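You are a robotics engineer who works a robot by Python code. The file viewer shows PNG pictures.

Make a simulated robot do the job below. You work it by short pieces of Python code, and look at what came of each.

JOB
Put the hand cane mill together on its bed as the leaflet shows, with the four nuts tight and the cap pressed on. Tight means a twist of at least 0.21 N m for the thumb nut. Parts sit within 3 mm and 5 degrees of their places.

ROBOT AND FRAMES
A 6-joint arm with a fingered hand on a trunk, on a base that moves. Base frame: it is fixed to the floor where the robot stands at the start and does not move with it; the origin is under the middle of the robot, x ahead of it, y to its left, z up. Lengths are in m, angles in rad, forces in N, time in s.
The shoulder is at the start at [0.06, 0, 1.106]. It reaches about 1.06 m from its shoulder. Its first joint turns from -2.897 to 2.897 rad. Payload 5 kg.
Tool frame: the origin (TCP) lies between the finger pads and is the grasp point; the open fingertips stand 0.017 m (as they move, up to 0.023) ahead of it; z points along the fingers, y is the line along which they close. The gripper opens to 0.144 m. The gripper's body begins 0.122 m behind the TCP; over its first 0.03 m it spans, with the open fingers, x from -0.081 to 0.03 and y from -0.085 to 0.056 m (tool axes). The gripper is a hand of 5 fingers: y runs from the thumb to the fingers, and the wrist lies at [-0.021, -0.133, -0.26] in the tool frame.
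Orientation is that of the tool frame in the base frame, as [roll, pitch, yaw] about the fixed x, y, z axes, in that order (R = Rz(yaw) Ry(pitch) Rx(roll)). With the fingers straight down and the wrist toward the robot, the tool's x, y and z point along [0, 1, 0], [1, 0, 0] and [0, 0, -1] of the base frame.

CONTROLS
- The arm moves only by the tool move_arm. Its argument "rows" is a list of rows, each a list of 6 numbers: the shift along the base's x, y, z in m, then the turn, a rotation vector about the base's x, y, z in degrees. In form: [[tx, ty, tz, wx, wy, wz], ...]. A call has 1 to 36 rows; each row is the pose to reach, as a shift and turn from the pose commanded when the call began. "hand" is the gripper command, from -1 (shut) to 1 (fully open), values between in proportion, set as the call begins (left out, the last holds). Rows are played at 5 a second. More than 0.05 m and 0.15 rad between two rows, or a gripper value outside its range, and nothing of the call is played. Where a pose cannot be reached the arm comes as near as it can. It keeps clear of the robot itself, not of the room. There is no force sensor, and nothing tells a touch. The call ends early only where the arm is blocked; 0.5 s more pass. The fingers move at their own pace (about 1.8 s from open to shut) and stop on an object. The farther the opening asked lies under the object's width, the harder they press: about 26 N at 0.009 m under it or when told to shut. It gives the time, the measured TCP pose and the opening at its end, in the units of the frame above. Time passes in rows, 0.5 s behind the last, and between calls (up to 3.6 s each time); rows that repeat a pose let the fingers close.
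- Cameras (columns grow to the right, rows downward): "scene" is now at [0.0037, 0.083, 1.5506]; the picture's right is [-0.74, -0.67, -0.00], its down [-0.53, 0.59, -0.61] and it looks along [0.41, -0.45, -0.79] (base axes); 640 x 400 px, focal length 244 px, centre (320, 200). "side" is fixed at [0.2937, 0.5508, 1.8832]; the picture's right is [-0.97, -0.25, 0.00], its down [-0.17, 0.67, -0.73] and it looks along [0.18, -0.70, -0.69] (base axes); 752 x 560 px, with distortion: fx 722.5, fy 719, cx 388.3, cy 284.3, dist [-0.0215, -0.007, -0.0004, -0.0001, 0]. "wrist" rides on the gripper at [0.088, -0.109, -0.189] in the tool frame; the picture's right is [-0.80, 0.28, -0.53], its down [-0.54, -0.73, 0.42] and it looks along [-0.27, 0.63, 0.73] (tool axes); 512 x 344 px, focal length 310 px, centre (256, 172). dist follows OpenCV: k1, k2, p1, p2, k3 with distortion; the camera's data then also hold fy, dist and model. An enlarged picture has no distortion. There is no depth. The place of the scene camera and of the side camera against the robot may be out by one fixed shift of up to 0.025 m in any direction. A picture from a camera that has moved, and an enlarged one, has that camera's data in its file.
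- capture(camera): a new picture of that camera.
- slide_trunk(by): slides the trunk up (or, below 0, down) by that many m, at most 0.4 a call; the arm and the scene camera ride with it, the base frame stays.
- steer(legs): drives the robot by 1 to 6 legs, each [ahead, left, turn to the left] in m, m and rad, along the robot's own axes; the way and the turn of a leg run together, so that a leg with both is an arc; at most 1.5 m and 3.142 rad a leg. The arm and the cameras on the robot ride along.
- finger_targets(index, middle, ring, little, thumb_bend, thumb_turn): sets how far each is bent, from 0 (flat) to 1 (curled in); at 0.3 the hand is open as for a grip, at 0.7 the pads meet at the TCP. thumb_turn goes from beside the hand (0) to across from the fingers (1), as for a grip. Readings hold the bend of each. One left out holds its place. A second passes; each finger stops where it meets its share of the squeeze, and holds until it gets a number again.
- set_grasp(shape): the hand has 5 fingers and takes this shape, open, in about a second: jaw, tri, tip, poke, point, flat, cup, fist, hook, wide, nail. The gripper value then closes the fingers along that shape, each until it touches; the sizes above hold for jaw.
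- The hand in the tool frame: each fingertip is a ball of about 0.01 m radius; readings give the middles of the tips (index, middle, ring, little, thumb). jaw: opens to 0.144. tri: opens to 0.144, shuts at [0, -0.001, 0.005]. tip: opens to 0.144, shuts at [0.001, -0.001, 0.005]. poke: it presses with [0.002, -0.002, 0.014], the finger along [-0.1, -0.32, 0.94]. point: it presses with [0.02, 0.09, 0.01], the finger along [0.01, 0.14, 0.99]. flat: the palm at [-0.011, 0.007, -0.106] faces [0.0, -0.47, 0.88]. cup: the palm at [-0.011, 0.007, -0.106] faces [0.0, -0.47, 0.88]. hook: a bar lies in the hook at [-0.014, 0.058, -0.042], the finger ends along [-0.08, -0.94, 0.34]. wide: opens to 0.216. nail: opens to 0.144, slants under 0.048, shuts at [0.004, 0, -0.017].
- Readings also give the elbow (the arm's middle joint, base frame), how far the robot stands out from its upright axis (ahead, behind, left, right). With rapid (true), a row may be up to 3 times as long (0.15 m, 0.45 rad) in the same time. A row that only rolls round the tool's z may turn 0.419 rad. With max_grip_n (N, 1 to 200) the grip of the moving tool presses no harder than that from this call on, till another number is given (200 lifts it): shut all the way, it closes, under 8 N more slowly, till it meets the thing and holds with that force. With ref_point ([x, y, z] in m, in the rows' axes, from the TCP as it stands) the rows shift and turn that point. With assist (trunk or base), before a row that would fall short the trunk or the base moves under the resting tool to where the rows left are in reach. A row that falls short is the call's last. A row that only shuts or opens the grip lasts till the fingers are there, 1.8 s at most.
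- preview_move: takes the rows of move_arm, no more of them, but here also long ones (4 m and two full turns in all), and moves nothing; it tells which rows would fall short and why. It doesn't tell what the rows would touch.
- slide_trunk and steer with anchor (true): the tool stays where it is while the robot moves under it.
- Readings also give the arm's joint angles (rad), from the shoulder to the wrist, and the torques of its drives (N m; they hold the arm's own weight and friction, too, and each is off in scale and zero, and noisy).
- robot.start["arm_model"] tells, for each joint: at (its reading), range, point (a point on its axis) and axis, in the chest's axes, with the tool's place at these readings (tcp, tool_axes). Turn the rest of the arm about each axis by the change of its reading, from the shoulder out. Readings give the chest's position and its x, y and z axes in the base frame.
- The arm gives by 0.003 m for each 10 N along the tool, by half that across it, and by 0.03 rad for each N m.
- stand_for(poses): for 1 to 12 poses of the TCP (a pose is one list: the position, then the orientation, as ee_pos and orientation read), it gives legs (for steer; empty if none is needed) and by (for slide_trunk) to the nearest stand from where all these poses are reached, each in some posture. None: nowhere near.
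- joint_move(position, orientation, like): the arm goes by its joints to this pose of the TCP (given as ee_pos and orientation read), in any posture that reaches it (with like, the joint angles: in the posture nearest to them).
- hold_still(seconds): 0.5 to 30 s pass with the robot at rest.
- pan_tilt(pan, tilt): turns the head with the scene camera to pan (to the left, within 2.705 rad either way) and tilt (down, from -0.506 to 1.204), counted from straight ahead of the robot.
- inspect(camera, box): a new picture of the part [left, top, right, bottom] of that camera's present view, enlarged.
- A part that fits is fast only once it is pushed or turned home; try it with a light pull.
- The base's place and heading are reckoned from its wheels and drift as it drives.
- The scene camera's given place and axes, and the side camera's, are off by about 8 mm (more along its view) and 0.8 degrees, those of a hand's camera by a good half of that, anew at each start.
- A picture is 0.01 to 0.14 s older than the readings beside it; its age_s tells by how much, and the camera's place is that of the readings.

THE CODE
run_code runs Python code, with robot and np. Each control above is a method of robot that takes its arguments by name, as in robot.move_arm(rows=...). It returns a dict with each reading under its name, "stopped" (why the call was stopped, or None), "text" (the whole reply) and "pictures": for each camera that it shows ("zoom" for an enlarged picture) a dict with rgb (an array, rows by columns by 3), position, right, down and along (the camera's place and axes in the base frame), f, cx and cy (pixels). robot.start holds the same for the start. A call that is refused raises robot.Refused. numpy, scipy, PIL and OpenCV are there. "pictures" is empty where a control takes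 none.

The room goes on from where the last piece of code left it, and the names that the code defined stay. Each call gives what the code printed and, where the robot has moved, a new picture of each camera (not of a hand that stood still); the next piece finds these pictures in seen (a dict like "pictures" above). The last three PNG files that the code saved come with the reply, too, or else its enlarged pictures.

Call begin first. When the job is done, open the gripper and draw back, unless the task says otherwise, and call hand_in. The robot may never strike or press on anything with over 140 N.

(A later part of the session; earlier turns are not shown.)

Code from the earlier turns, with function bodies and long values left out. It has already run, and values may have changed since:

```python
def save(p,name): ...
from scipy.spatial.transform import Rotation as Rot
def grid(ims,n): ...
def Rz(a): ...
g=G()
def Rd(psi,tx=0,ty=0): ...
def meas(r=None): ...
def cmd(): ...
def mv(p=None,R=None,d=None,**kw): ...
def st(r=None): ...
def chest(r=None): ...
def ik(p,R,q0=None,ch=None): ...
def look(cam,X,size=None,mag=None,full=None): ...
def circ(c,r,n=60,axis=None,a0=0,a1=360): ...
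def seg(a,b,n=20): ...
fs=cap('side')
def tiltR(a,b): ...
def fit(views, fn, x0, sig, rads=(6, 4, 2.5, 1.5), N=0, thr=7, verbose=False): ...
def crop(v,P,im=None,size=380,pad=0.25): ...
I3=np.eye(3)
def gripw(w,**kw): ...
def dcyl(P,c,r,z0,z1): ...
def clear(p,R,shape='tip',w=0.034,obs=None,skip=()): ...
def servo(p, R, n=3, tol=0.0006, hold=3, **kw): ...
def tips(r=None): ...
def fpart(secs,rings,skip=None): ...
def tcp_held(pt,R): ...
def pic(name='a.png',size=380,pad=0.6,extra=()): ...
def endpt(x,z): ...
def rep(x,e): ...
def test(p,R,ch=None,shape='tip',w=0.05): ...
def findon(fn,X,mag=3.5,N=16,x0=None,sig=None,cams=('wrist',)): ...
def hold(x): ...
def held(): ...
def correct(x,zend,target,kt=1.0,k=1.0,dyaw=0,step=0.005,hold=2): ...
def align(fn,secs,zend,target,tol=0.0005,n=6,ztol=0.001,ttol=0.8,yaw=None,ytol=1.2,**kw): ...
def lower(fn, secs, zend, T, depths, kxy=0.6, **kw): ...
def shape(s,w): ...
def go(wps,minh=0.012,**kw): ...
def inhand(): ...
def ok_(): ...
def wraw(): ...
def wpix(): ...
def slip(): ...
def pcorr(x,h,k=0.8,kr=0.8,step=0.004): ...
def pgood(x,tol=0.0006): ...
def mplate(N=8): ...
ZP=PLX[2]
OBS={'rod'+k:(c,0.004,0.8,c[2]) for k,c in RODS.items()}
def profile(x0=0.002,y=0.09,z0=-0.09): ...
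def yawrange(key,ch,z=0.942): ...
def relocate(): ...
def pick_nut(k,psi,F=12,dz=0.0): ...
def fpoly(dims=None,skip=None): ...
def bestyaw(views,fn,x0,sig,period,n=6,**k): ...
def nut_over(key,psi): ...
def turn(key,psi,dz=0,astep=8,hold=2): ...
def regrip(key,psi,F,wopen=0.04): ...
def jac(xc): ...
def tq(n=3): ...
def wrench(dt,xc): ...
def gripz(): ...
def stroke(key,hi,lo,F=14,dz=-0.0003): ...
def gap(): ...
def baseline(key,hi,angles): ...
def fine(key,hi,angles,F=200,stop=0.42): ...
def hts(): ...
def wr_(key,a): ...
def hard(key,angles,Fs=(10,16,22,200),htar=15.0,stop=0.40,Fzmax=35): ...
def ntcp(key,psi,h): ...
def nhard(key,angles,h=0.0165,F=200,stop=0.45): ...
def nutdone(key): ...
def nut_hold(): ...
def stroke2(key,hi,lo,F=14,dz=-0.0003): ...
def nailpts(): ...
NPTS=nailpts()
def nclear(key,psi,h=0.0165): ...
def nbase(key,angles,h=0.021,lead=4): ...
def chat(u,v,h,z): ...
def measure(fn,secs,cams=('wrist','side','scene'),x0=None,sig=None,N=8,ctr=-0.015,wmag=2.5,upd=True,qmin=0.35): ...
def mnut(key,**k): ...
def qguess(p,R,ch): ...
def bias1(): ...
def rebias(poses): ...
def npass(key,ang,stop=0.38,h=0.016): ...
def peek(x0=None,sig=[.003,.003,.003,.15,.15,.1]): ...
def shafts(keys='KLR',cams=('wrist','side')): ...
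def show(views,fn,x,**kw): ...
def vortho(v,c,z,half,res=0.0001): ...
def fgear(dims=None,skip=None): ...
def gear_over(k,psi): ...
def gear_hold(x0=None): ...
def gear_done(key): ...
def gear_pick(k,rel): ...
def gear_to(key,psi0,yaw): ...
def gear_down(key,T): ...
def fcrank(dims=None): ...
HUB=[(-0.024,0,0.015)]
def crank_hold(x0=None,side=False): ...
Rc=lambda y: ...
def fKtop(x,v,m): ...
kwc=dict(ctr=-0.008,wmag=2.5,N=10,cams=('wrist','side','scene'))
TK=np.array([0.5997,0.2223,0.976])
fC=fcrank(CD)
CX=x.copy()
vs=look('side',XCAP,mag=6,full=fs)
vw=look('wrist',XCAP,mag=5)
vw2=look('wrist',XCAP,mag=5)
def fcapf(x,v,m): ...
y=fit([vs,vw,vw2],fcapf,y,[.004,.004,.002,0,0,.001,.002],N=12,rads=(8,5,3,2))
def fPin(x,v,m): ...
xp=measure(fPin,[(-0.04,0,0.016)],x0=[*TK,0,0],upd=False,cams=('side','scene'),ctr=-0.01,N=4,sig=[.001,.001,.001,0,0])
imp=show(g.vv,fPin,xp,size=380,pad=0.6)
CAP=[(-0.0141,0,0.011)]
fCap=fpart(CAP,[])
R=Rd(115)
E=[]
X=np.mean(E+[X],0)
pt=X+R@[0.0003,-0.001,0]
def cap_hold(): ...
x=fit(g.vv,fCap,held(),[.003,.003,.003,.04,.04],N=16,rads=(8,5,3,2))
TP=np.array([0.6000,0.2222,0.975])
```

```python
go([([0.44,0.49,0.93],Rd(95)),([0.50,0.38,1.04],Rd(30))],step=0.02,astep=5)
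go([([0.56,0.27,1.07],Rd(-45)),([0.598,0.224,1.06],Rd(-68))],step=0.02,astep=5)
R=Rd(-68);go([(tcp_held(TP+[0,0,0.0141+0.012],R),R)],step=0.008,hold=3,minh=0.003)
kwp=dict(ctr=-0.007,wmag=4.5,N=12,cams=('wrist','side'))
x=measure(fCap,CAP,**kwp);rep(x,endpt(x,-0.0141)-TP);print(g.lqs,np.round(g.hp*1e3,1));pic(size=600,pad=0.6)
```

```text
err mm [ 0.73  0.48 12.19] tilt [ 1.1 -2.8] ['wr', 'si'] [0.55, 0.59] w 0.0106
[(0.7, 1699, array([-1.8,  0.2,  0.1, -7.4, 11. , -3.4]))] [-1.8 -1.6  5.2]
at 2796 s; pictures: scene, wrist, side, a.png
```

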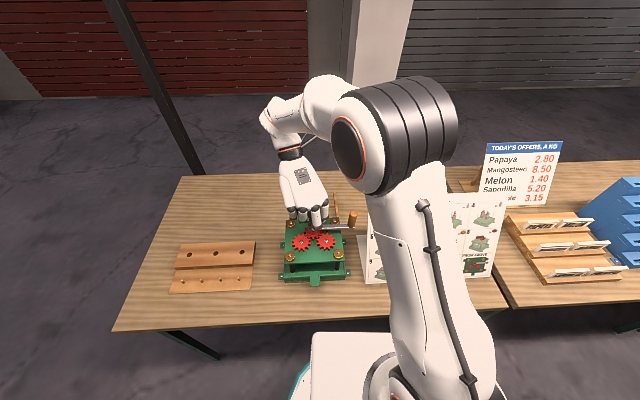

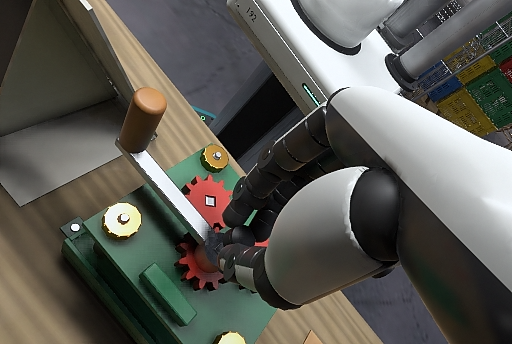

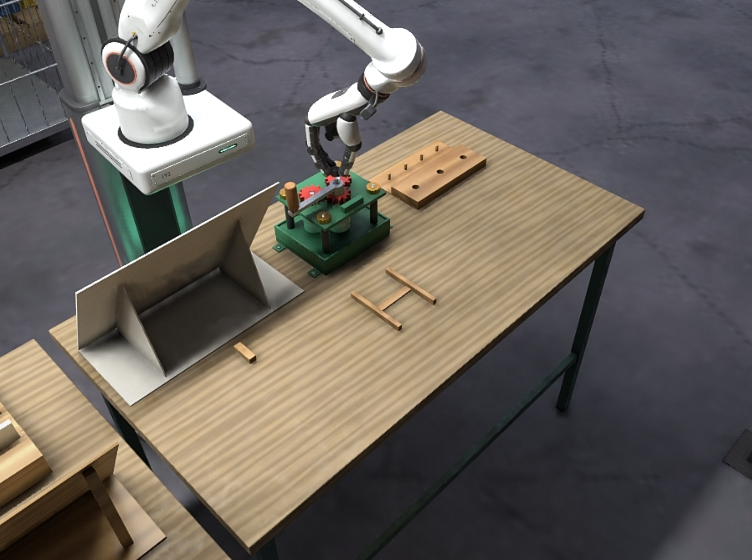

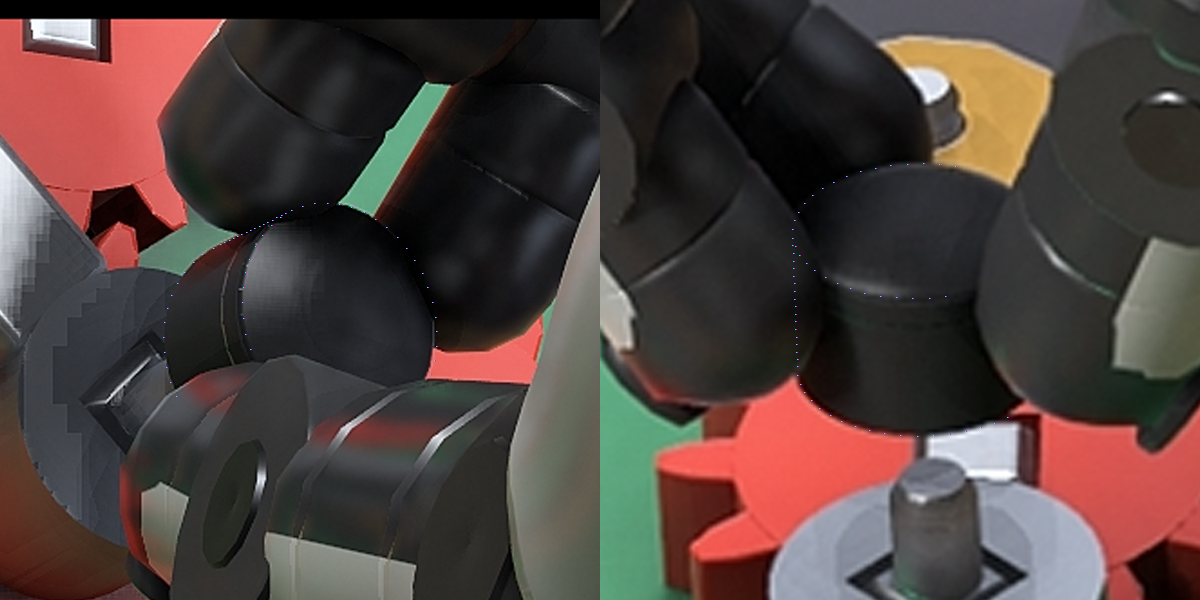

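```python
A=tiltR(*CX[3:5])@Rz(CX[5])
g.solids['hub']=(CX[:3].copy(),A,[(-0.024,0,0.015)],[])
g.boxes.append(('carm',CX[:3].copy(),A,[0.014,-0.007,-0.0096],[0.128,0.007,-0.0008]))
Ps=[];Ts=[]
for sgn in (1,-1):
    p,t=seg([0.018,sgn*0.0071,-0.0006],[0.102,sgn*0.0071,-0.0006],30);Ps.append(p);Ts.append(t)
for k in range(4):
    Q=Rz(np.pi/2*k);t=np.linspace(-0.8,0.8,7);Ps.append(np.c_[0.0058+0*t,0.0058*t,0*t]@Q.T);Ts.append(np.tile(Q[:,1],(7,1)))
g.marks['carm']=(np.vstack(Ps)@A.T+CX[:3],np.vstack(Ts)@A.T)
x,e=align(fCap,CAP,-0.0141,TP+[0,0,0.002],tol=0.0004,ttol=3.5,n=5,**kwp);print(g.lqs,np.round(g.hp*1e3,1));pic(size=600,pad=0.6)
```

```text
err mm [ 0.58  0.21 10.  ] tilt [ 1.1 -2.9] ['wr', 'si'] [0.53, 0.62] w 0.0106
err mm [-0.77  0.21 -0.55] tilt [ 1.2 -2.7] ['wr', 'si'] [0.62, 0.62] w 0.0105
err mm [-0.12  0.13 -0.56] tilt [ 0.7 -2.8] ['wr', 'si'] [0.55, 0.63] w 0.0102
[(0.75, 1708, array([-0.8, -0.5, -0.8, -6.2,  9.1, -2.3]))] [-2.  -0.5  4.6]
at 2798 s; pictures: scene, wrist, side, a.png
```

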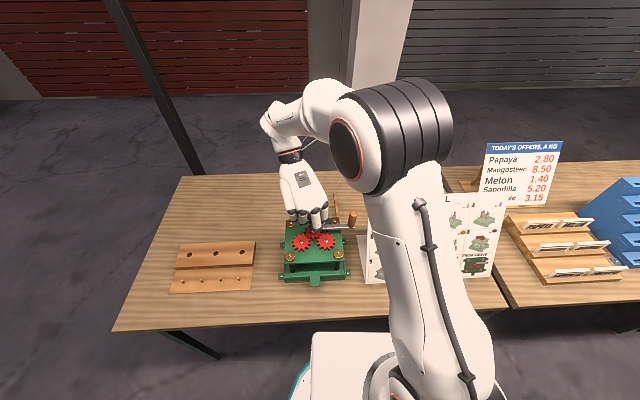

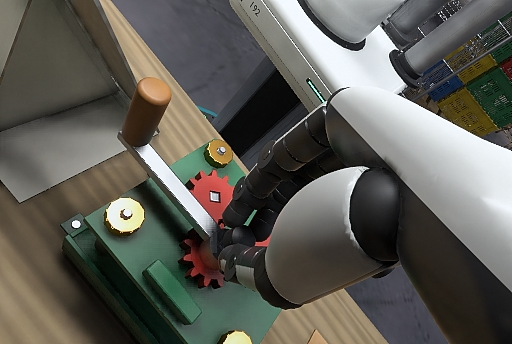

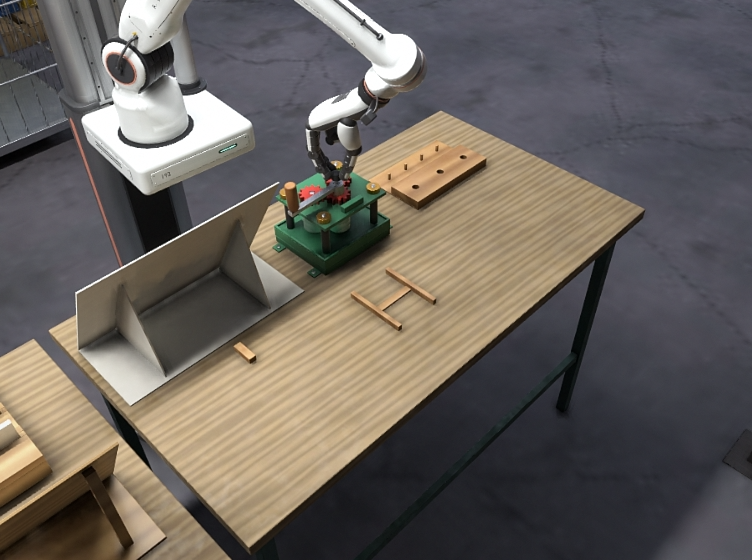

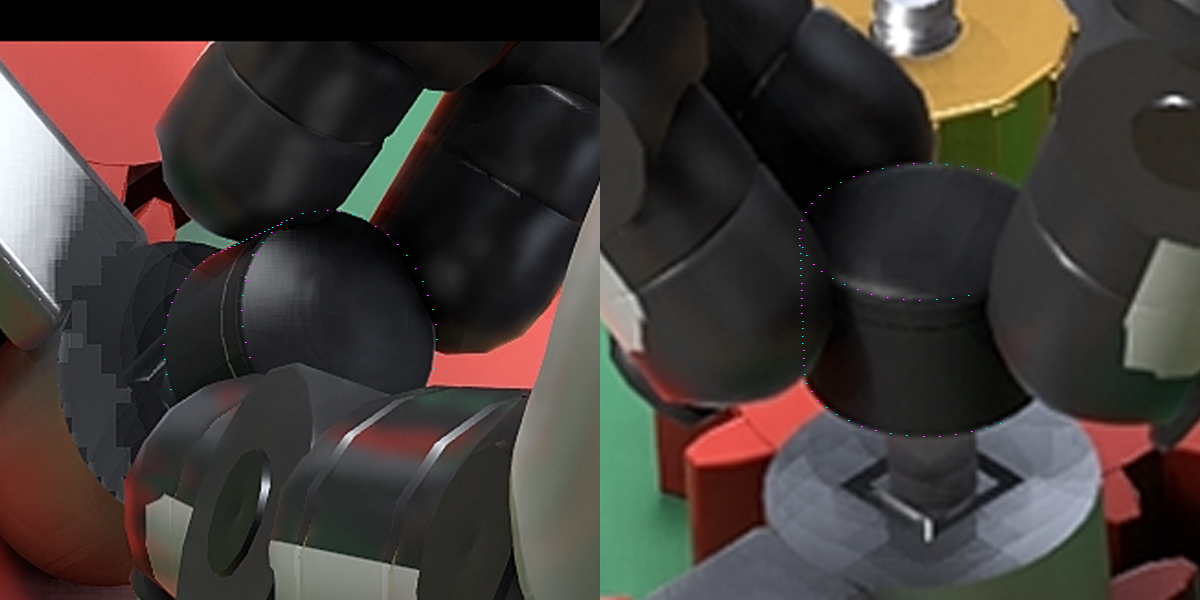

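```python
mv(d=[0,0,0.002],hold=0)
x=measure(fCap,CAP,**kwp);correct(x,-0.0141,TP+[0,0,0.0035],kt=0.9)
x,e=align(fCap,CAP,-0.0141,TP+[0,0,0.0018],tol=0.0004,ttol=5,n=5,**kwp)
tq0=tq(4)
def F_(): return np.round(wrench(tq(3)-tq0,TP)[:3],1)
for dp in (0.001,0.003,0.005,0.007):
    ok=lower(fCap,CAP,-0.0141,TP,[dp],**kwp);print('   F',F_(),np.round(g.hp*1e3,1))
    if not ok: break
st();pic(size=600,pad=0.6)
```

```text
err mm [-0.38 -0.59  2.72] tilt [-0.8 -0.5] ['wr', 'si'] [0.56, 0.61] w 0.0102
err mm [0.72 0.21 0.79] tilt [-1. -1.] ['wr', 'si'] [0.47, 0.57] w 0.0103
err mm [ 0.39  0.3  -0.26] tilt [-0.1 -0.2] ['wr', 'si'] [0.55, 0.65] w 0.0104
err mm [ 0.07 -1.12 -0.4 ] tilt [ 0.3 -0. ] ['wr', 'si'] [0.55, 0.65] w 0.0104
err mm [-0.05  0.25 -0.33] tilt [-0.2 -0.2] ['wr', 'si'] [0.55, 0.63] w 0.01
err mm [0.2  1.55 0.07] tilt [0.2 0. ] ['wr', 'si'] [0.57, 0.61] w 0.01
   F [-0.2  0.2  0.2] [-2.5 -0.5  5.2]
err mm [-0.15 -0.24 -3.92] tilt [-3.  -4.1] ['wr', 'si'] [0.53, 0.53] w 0.0111
   F [-0.4 -0.2  0.2] [-2.6 -0.7  4.5]
err mm [-1.64 -0.67 -9.49] tilt [-3.  -7.3] ['wr'] [0.32] w 0.0102
   F [ 0.4 -0.9 -0.1] [-4.  -1.1  9.4]
err mm [-1.85  0.25 -5.98] tilt [-3.2 -5.8] ['wr'] [0.39] w 0.0102
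   F [ 0.2 -0.1  0.1] [-3.4 -0.8  7.9]
t2810 p [0.6005 0.2239 0.9908] psi -68.0 err mm [-0.7  0.5 -1.3] deg [-0.16 -0.13  0.05] w 0.0102 q [-0.45  0.58  0.    1.56 -0.64  2.02  2.44] chest z 1.1649
at 2812 s; pictures: scene, wrist, side, a.png
```

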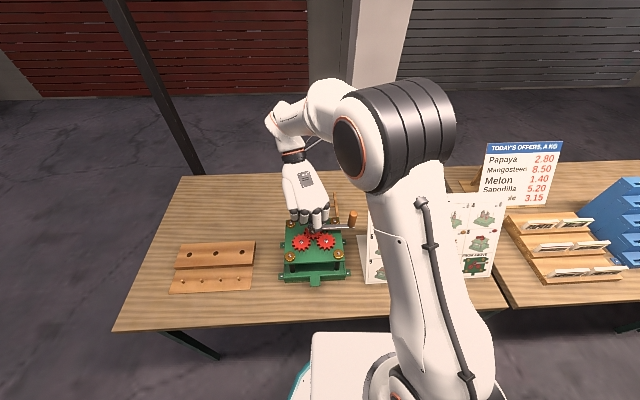

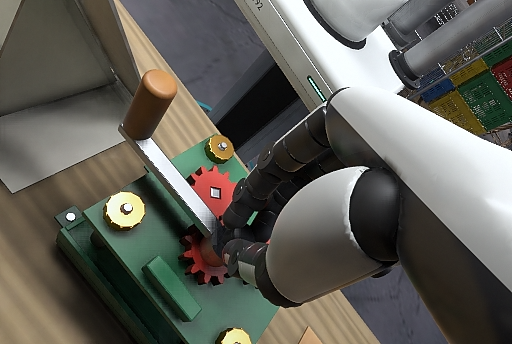

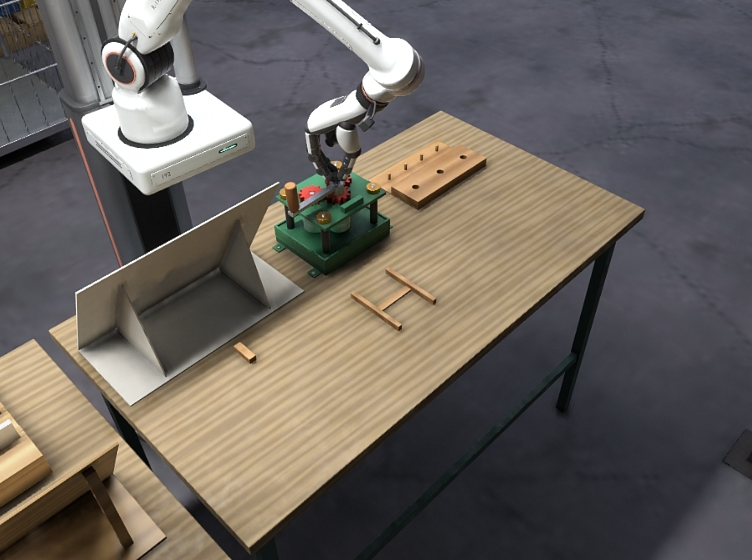

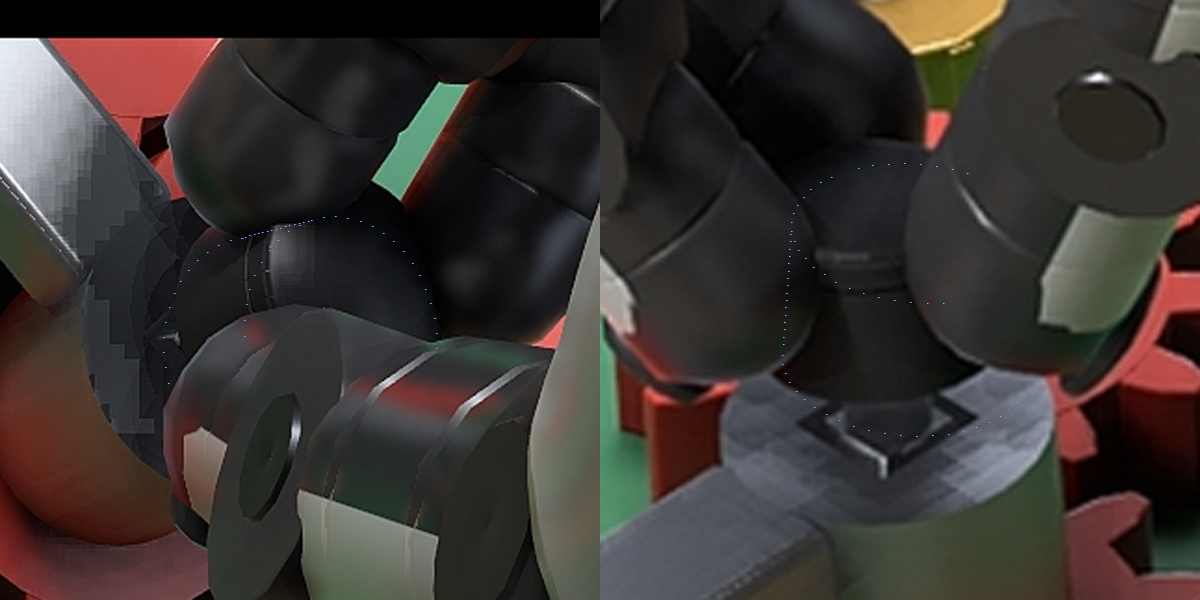

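```python
p,R=meas();x0=np.r_[p+R@[-0.0023,-0.0005,0.0048],0,0];print(np.round((endpt(x0,-0.0141)-TP)*1e3,1))
vv=g.vv
for dz in (0.002,0,-0.002):
    x=fit(vv,fCap,x0+[0,0,dz,0,0],[.0015,.0015,.0015,.02,.02],N=0,rads=(7,5,3,2),thr=4);print(np.round((endpt(x,-0.0141)-TP)*1e3,1),np.round(np.degrees(x[3:]),1),g.q)
g.x=x
def gam(im,k=0.55): return (255*(im/255.)**k).astype(np.uint8)
save(grid([gam(crop(v,np.vstack([fCap(x,v,None)[0]]),size=800,pad=0.5)) for v in vv],2),'a.png')
```

```text
[-2.   1.2 -3. ]
[-1.4  2.8 -0.6] [ 0. -5.] [0.37, 0.37]
[-2.1  3.6 -1.9] [ 0.3 -1.2] [0.34, 0.37]
[-1.4  2.  -3.5] [-4.8 -3.6] [0.4, 0.38]
at 2812 s; pictures: a.png
```

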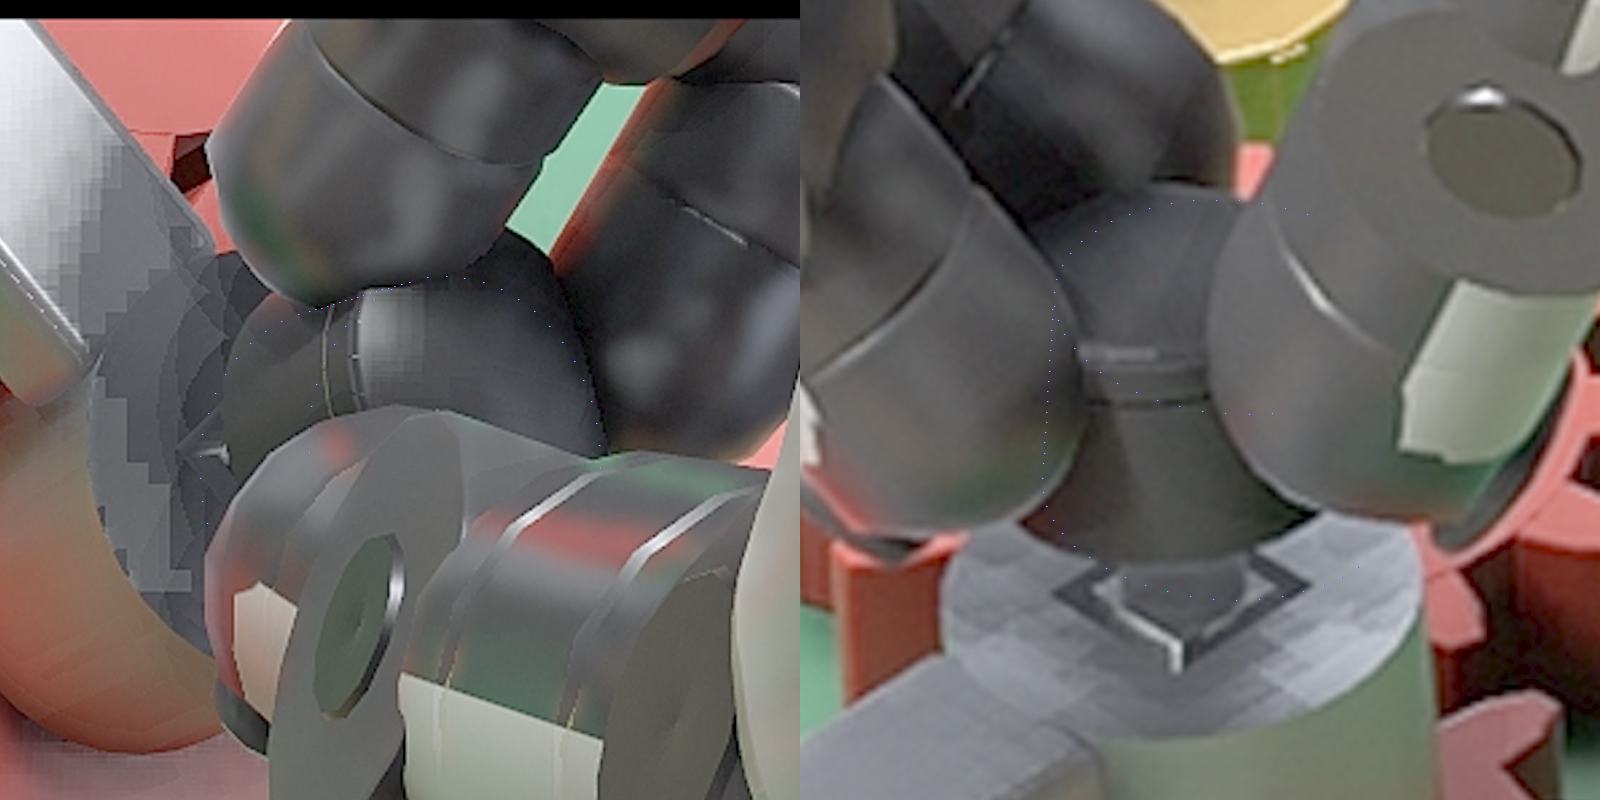

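```python
for dz in (-0.001,-0.003,-0.005):
    x=fit(vv,fCap,[*(TP+[0,0,0.0141+dz]),0,0],[.001,.001,.0015,.03,.03],N=0,rads=(7,5,3,2),thr=4);print(np.round((endpt(x,-0.0141)-TP)*1e3,1),np.round(np.degrees(x[3:]),1),g.q)
    if dz==-0.003: g.x=x
save(grid([gam(crop(v,np.vstack([fCap(g.x,v,None)[0]]),size=800,pad=0.5)) for v in vv],2),'a.png');print(np.round((tips()-TP)[[0,1,4]]*1e3,1).tolist(),np.round(np.array(g.last['fingertips'])[[0,1,4]]*1e3,1).tolist())
```

```text
[ 0.2  0.5 -2.3] [ 8.  -2.3] [0.36, 0.46]
[-0.1 -0.6 -2.9] [-0.8  0.2] [0.33, 0.37]
[-0.9  1.2 -3.8] [-0.2 -1.1] [0.28, 0.34]
[[15.9, -3.8, 10.9], [-7.4, -15.7, 11.3], [-5.1, 14.5, 12.1]] [[12.4, 10.9, 4.3], [-13.6, 13.2, 5.0], [-0.2, -14.0, 3.8]]
at 2812 s; pictures: a.png
```

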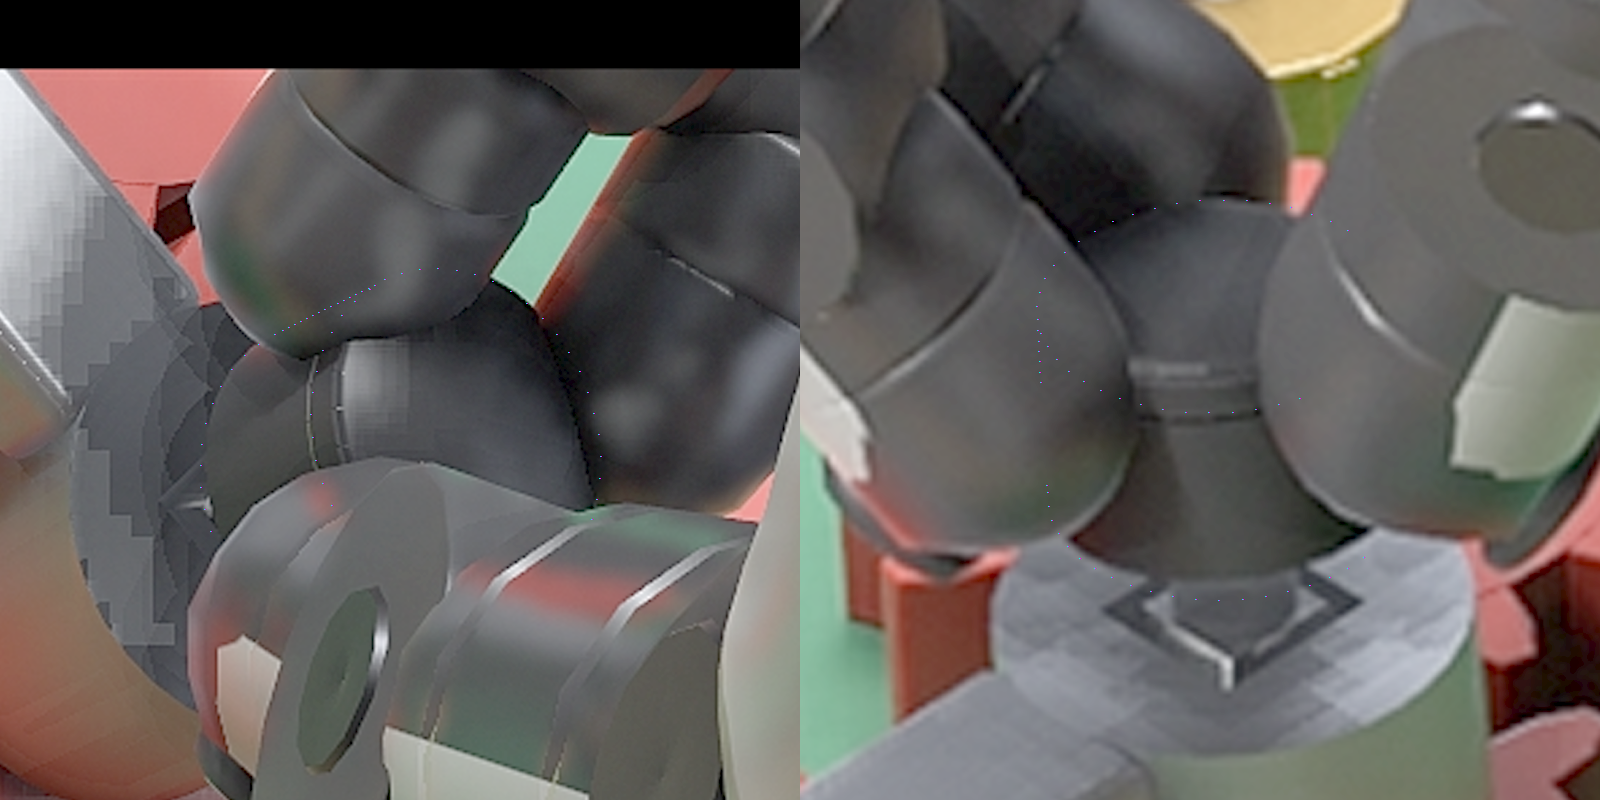

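```python
gripw(0.018,hold=4,max_grip_n=5);gripw(0.04,hold=5)
def mcap(x0=None,cams=('wrist','side','scene'),wmag=4.5):
    best=None
    x0=np.array([*(TP+[0,0,0.009]),0,0]) if x0 is None else x0
    x=measure(fCap,CAP,x0=x0,upd=False,ctr=-0.007,wmag=wmag,N=10,cams=cams,sig=[.001,.001,.003,.04,.04]);use=[v for v in g.vv if len(fCap(x0,v,None)[0])>25 and (v.cam!='scene' or (g.lqs[-1] and g.lqs[-1][0]>0.45))]
    for dz in np.arange(-0.012,0.001,0.002):
        y=fit(use,fCap,[*(TP+[0,0,0.0141+dz]),0,0],[.001,.001,.0015,.04,.04],rads=(7,5,3,2),thr=5)
        if best is None or np.mean(g.q)>best[0]: best=(np.mean(g.q),y,g.q)
    g.x=x=best[1];g.q=best[2];print('cap bottom vs pin top',np.round((endpt(x,-0.0141)-TP)*1e3,2),'tilt',np.round(np.degrees(x[3:]),1),[v.cam for v in use],g.q)
    save(grid([gam(crop(v,np.vstack([fCap(x,v,None)[0],circ(x[:3],0.001)[0]]) if len(fCap(x,v,None)[0])>10 else circ(x[:3],0.012)[0],size=600,pad=0.55),0.7) for v in g.vv],3),'a.png');return x
mcap(cams=('wrist','side'))
```

```text
cap bottom vs pin top [  0.37   0.22 -10.79] tilt [1.  0.6] ['wrist', 'side'] [0.6, 0.86]
at 2815 s; pictures: scene, wrist, side, a.png
```

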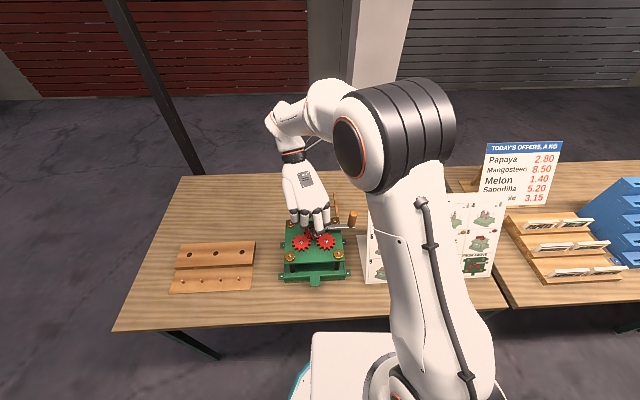

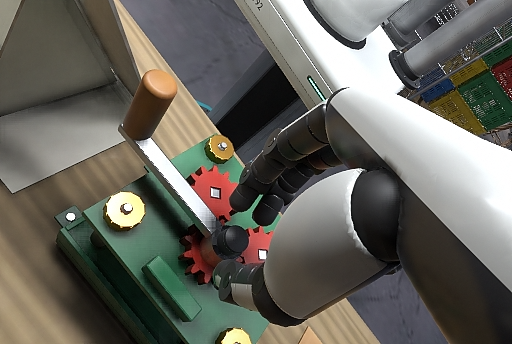

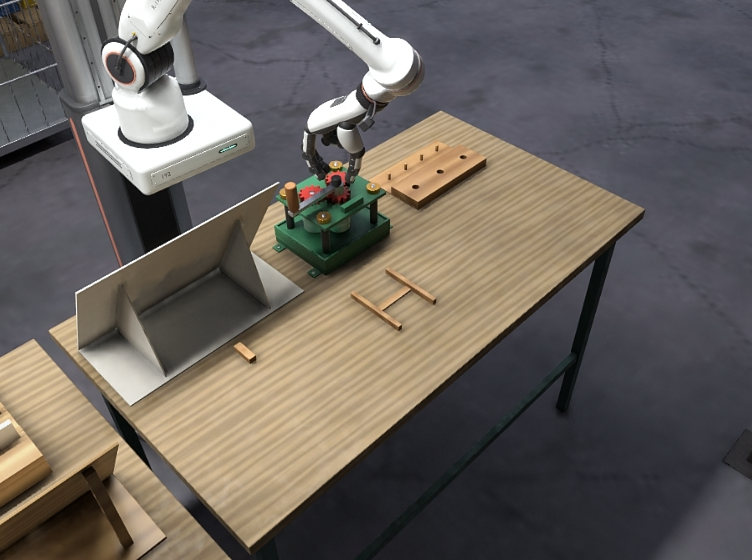

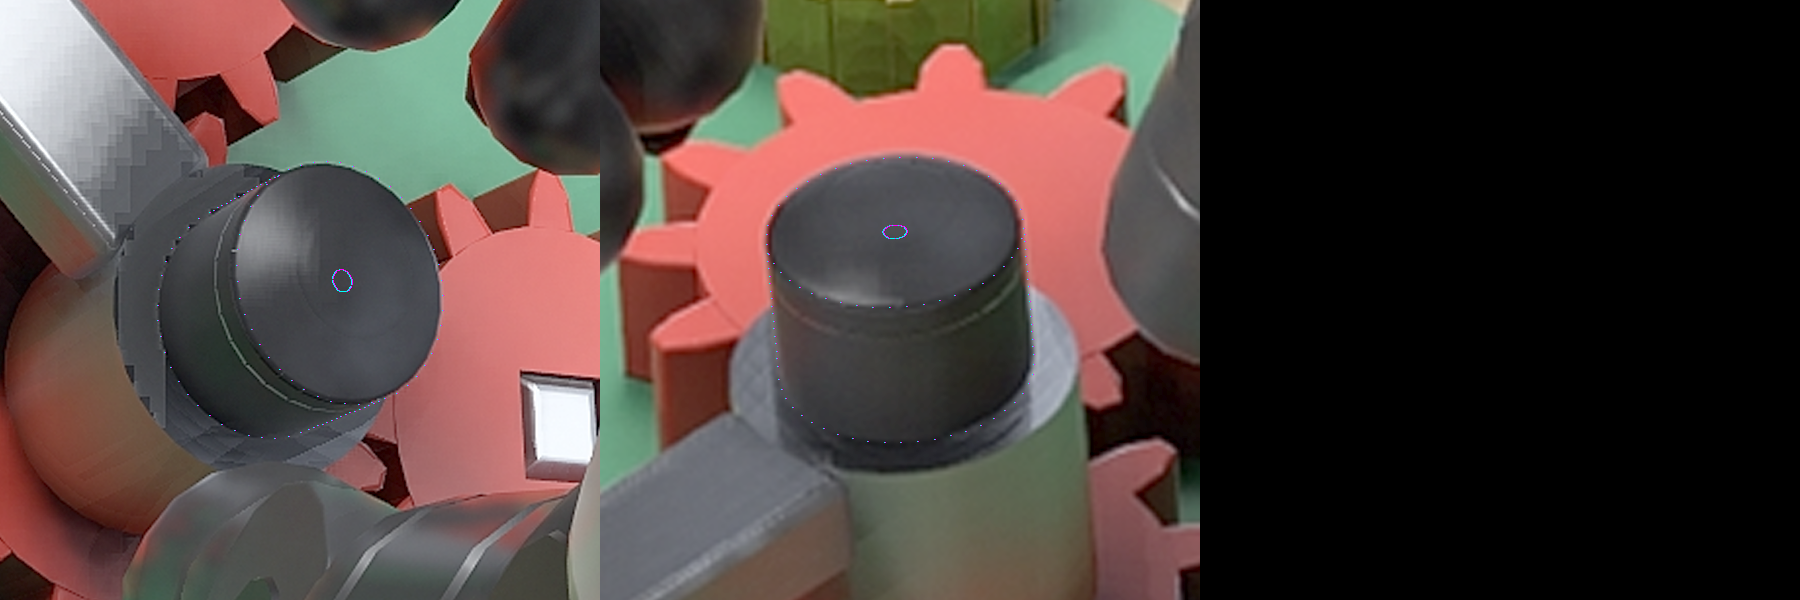

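```python
CAPX=g.x.copy();mv(d=[0,0,0.06],step=0.01)
g.last=robot.set_grasp(shape='poke');g.shape='tip';print(np.round(np.array(g.last['fingertips'])*1e3,1).tolist(),g.last['bend'])
R=Rd(-68);fd=R@np.array([-0.1,-0.32,0.94]);fd/=np.linalg.norm(fd);ax=np.cross(fd,[0,0,-1]);ang_=np.arcsin(np.linalg.norm(ax));Q=Rot.from_rotvec(ax/np.linalg.norm(ax)*ang_).as_matrix()
ft0=np.array(g.last['fingertips'])[0]
for k in (0,0.5,1):
    Rk=Rot.from_rotvec(ax/np.linalg.norm(ax)*ang_*k).as_matrix()@R;p=np.array([*TP[:2],0.99])-Rk@ft0
    print(k,test(p,Rk,shape='tip',w=0.0)[:3],clear(p,Rk,'tip',0.0,skip=('shaftK','hub')))
```

```text
[[2.5, 3.8, 5.0], [-13.5, -4.8, -58.3], [-35.3, -9.9, -73.4], [-55.8, -11.5, -81.5], [15.9, -1.5, -52.0]] [0.69, 0.9, 0.93, 0.93, 1.0, 0.92]
0 (array([-0.51,  0.58,  0.  ,  1.55, -0.67,  2.  ,  2.68]), np.float64(0.0), 'arm-leaf 0.272') (np.float64(0.016560619665276978), 'arm0')
0.5 (array([-0.53,  0.72,  0.  ,  1.38, -0.87,  2.3 ,  2.53]), np.float64(0.0), 'arm-leaf 0.274') (np.float64(0.016841112139300125), 'arm0')
1 (array([-0.54,  0.88,  0.  ,  1.21, -1.2 ,  2.7 ,  2.25]), np.float64(0.0), 'arm-leaf 0.267') (np.float64(0.017040272167960724), 'arm0')
at 2818 s; pictures: scene, wrist, side
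```

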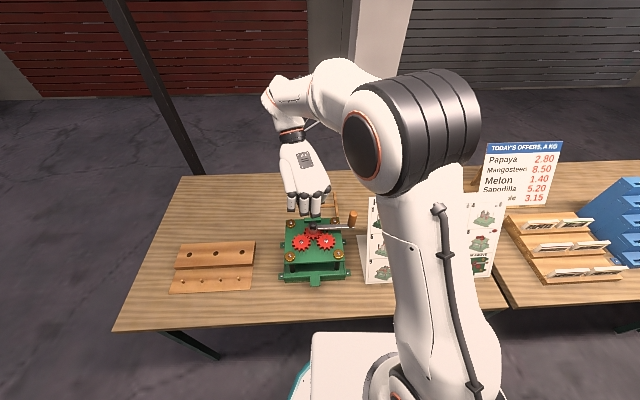

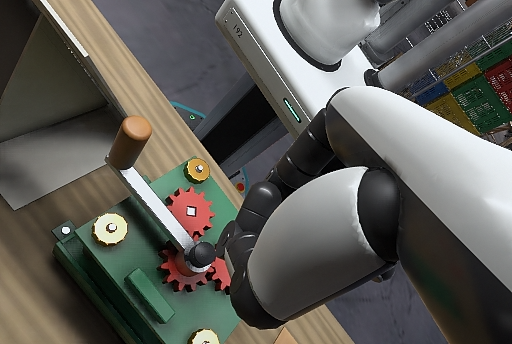

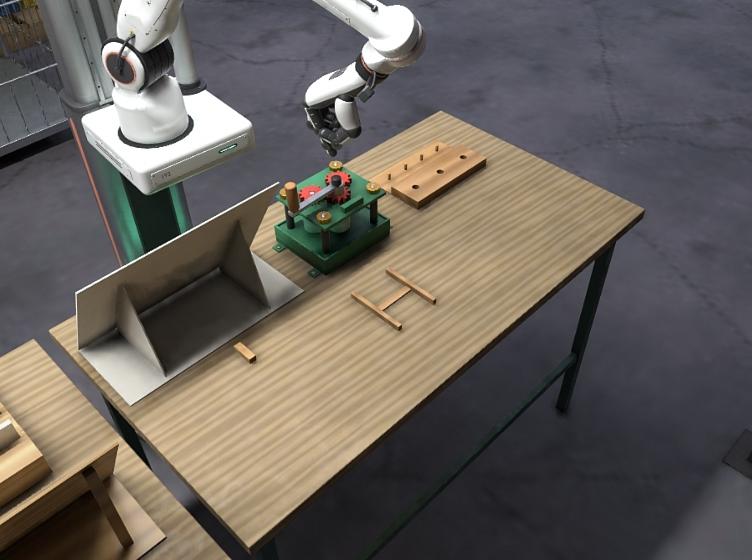

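```python
aim=np.array([0.002,0.001,0.0145]);g.off[:]=0
pc=np.array([*CAPX[:2],0.9803]);pp=pc-R@aim
servo(pp+[0,0,0.015],R,n=2,step=0.01);e,q=bias1();print('bias',np.round(e*1e3,1),q)
pp[:2]-=0.6*e[:2]
servo(pp+[0,0,0.004],R,n=2,step=0.004);mv(d=[0,0,-0.001],hold=2);tq0=tq(5)
ims=[crop(look('side',pc,mag=6,full=fs),circ(pc,0.03)[0],size=450,pad=0.1)]
z0=cmd()[0][2]
for i in range(12):
    mv(d=[0,0,-0.002],step=0.002,hold=2);F=wrench(tq(3)-tq0,pc)[:3];ft_=np.array(g.last['fingertips'])[0]
    print('cmd %.0f'%((cmd()[0][2]-z0)*1e3),'F',np.round(F,1),'tip-cap',np.round((tips()[0]-pc)*1e3,1),'tip',np.round(ft_*1e3,1))
    if abs(F[2])>28 or np.hypot(*(tips()[0]-pc)[:2])>0.009: break
ims.append(crop(look('side',pc,mag=6,full=fs),circ(pc,0.03)[0],size=450,pad=0.1));save(gam(grid(ims,2),0.7),'a.png')
```

```text
bias [-0.2 -0.1 -0.5] 0.73
cmd -2 F [-0.7  0.8 -5. ] tip-cap [-0.1  0.3 12.5] tip [2.5 2.1 4.5]
cmd -4 F [ -0.9  -0.6 -11.4] tip-cap [ 0.8  0.9 13.5] tip [3.9 0.5 4.1]
cmd -6 F [ -1.8  -0.  -15.5] tip-cap [ 0.7  1.4 13.2] tip [3.9 0.5 4.1]
cmd -8 F [ -2.1  -0.3 -20.9] tip-cap [ 0.8  2.  13.1] tip [3.1 0.3 4.3]
cmd -10 F [ -0.3   0.1 -26.9] tip-cap [ 0.3  2.5 12.7] tip [ 2.7 -0.4  4.6]
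cmd -12 F [ -3.1   1.5 -29.6] tip-cap [ 1.2  0.8 14.4] tip [ 3.4 -0.4  3.4]
at 2839 s; pictures: scene, wrist, side, a.png
```

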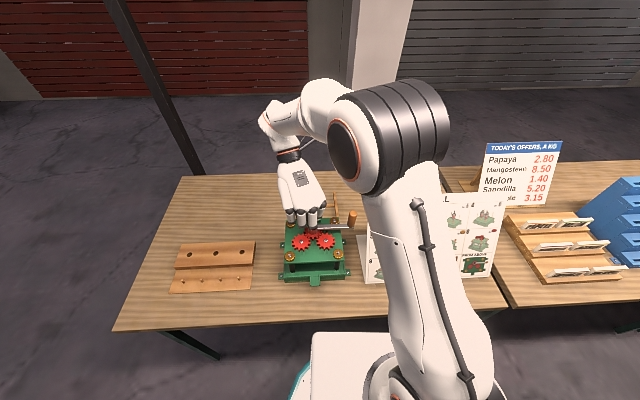

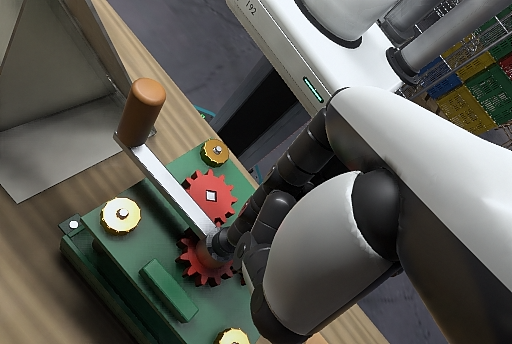

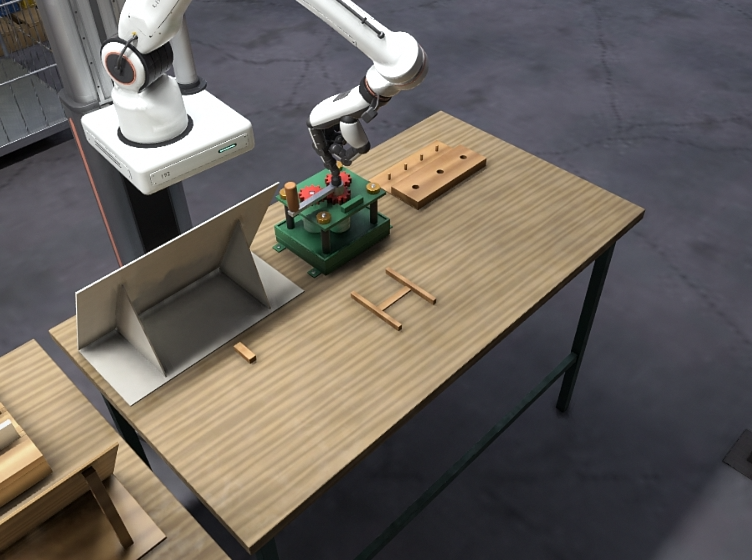

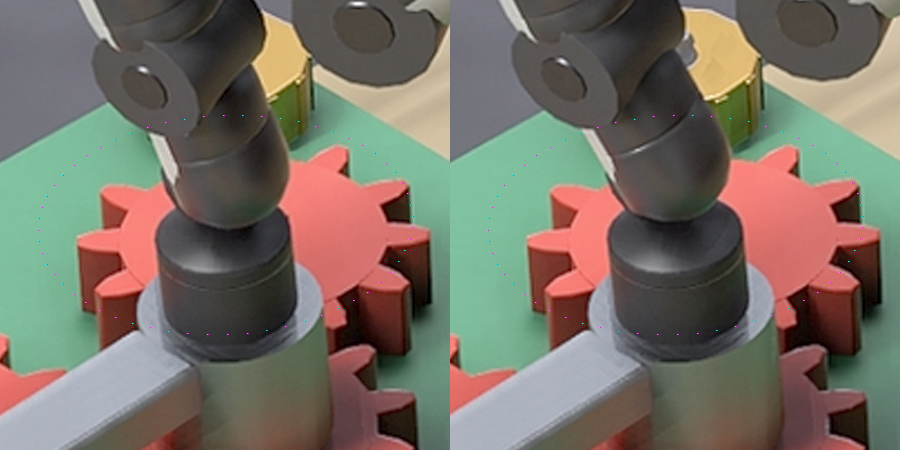

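```python
def mcrank(cams=('wrist','side','scene')):
    keep=(g.solids.pop('hub'),g.marks.pop('carm'),g.boxes.pop())
    g.solids['capblk']=(CAPX[:3].copy(),I3,CAP,[])
    try:
        x=measure(fC,HUB,x0=CX,upd=False,**dict(kwc,wmag=1.5,cams=cams,N=12));x=fit(g.use,fC,x,[.002]*3+[.04]*2+[.05],rads=(8,5,3,2,1.5));g.x=x
        print('crank: hub bottom vs gear top',np.round((endpt(x,-0.024)-[*TK[:2],ZP+0.014])*1e3,2),np.round(np.degrees(x[3:]),2),g.q);pic('b.png',size=600,pad=0.1)
    finally:
        g.solids['hub']=keep[0];g.marks['carm']=keep[1];g.boxes.append(keep[2]);g.solids.pop('capblk')
    return x
print(g.boxes[-1][0]);xx=mcrank();mcap(cams=('wrist','side'))
```

```text
carm
crank: hub bottom vs gear top [-0.69 -0.33  0.51] [-0.13  2.47  0.15] [0.49, 0.85, 0.91]
cap bottom vs pin top [ -0.04   0.19 -10.54] tilt [1.1 1.7] ['wrist', 'side'] [0.84, 0.92]
at 2839 s; pictures: b.png, a.png
```

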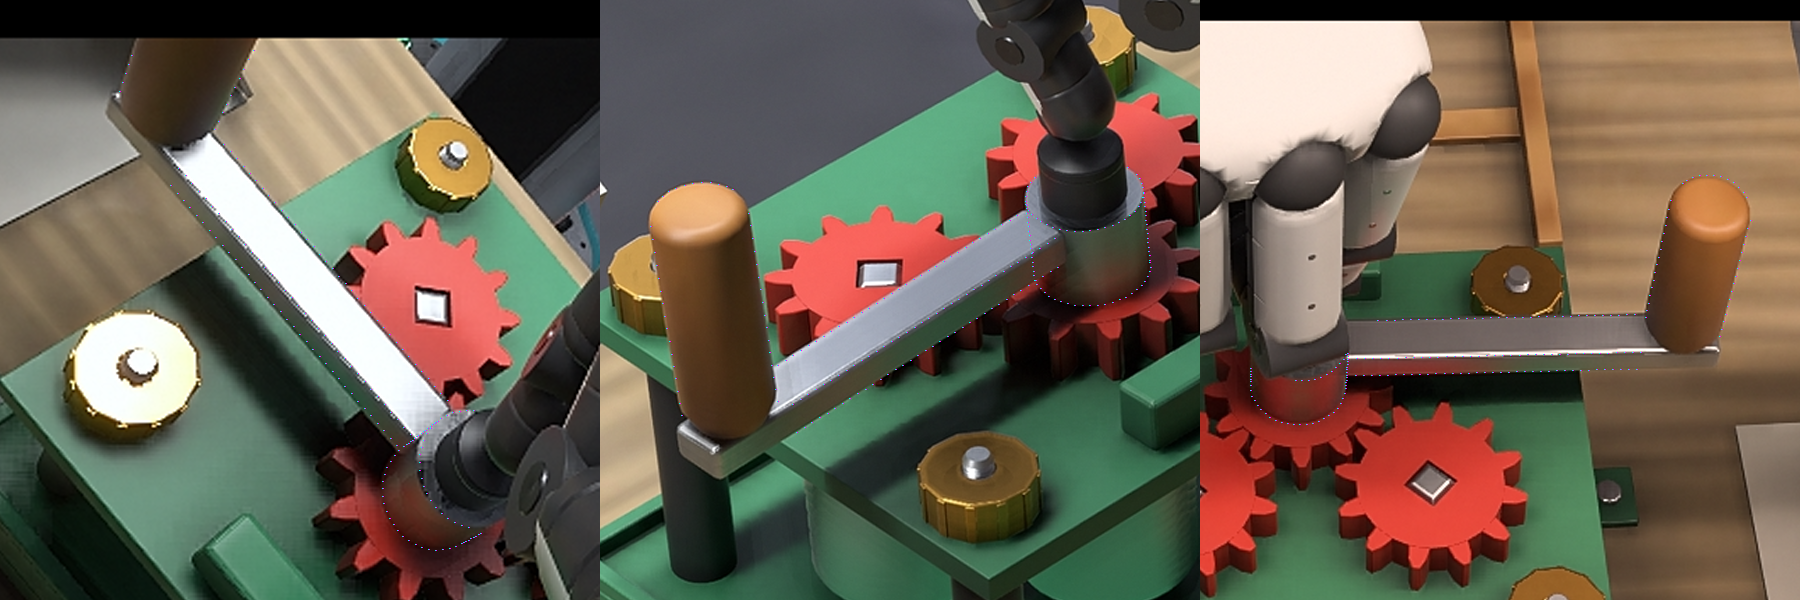

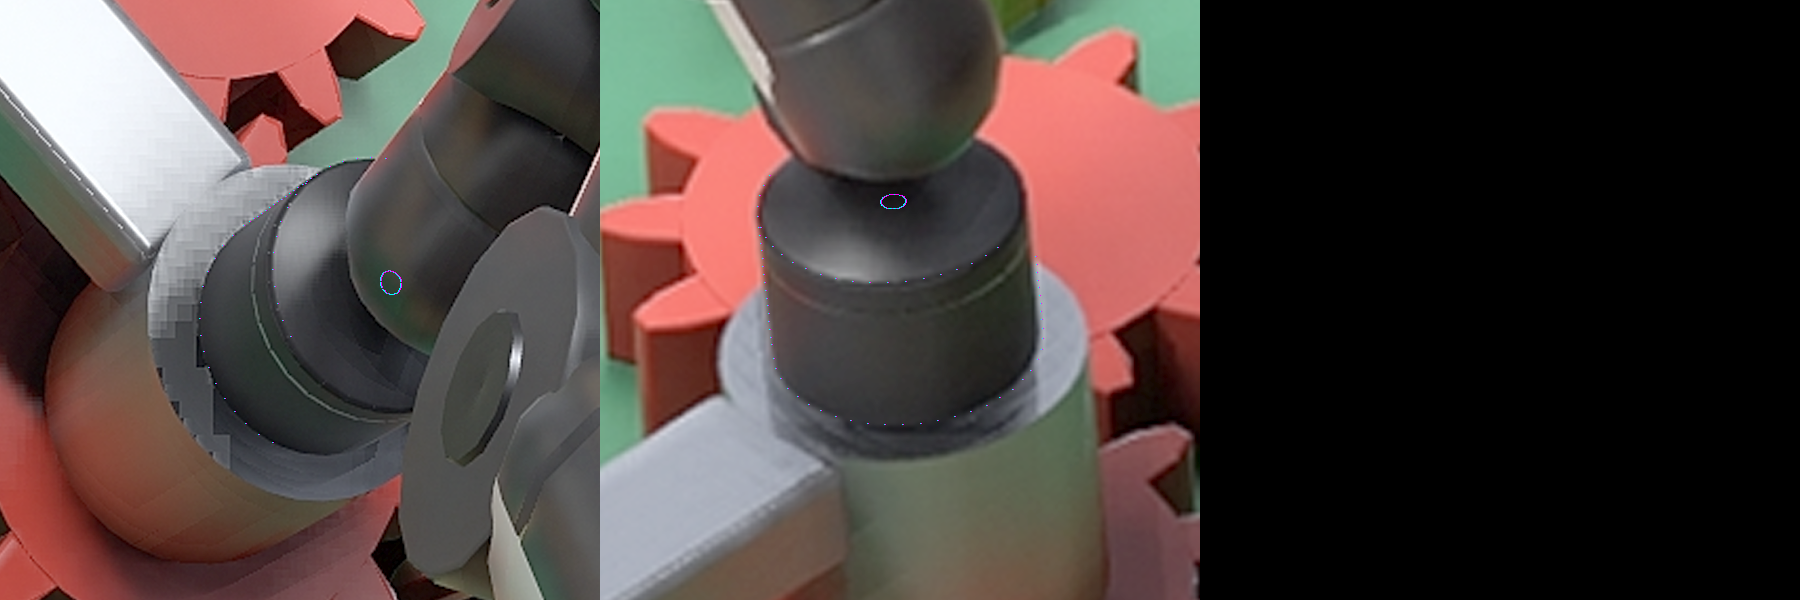

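```python
for i in range(4):
    mv(d=[0,0,-0.002],step=0.002,hold=2);F=wrench(tq(3)-tq0,pc)[:3]
    print('cmd %.0f'%((cmd()[0][2]-z0)*1e3),'F',np.round(F,1),'tip-cap',np.round((tips()[0]-pc)*1e3,1))
    if abs(F[2])>39 or np.hypot(*(tips()[0]-pc)[:2])>0.007: break
mv(d=[0,0,0.022],step=0.004,hold=1);mv(d=[0,0,0.045],step=0.012,hold=1);shape('tri',0.036)
x=mcap(cams=('wrist','side'));CAPX=x.copy()
```

```text
cmd -14 F [ -5.1   7.8 -31.1] tip-cap [ 0.3  1.5 14.8]
cmd -16 F [ -3.3   3.6 -35.1] tip-cap [ 0.9  3.9 13.9]
cmd -18 F [ -5.3   2.2 -42.8] tip-cap [ 0.8  2.4 11.8]
cap bottom vs pin top [ -0.04  -0.06 -10.47] tilt [ 1.4 -1.1] ['wrist', 'side'] [0.76, 0.94]
at 2854 s; pictures: scene, wrist, side, a.png
```

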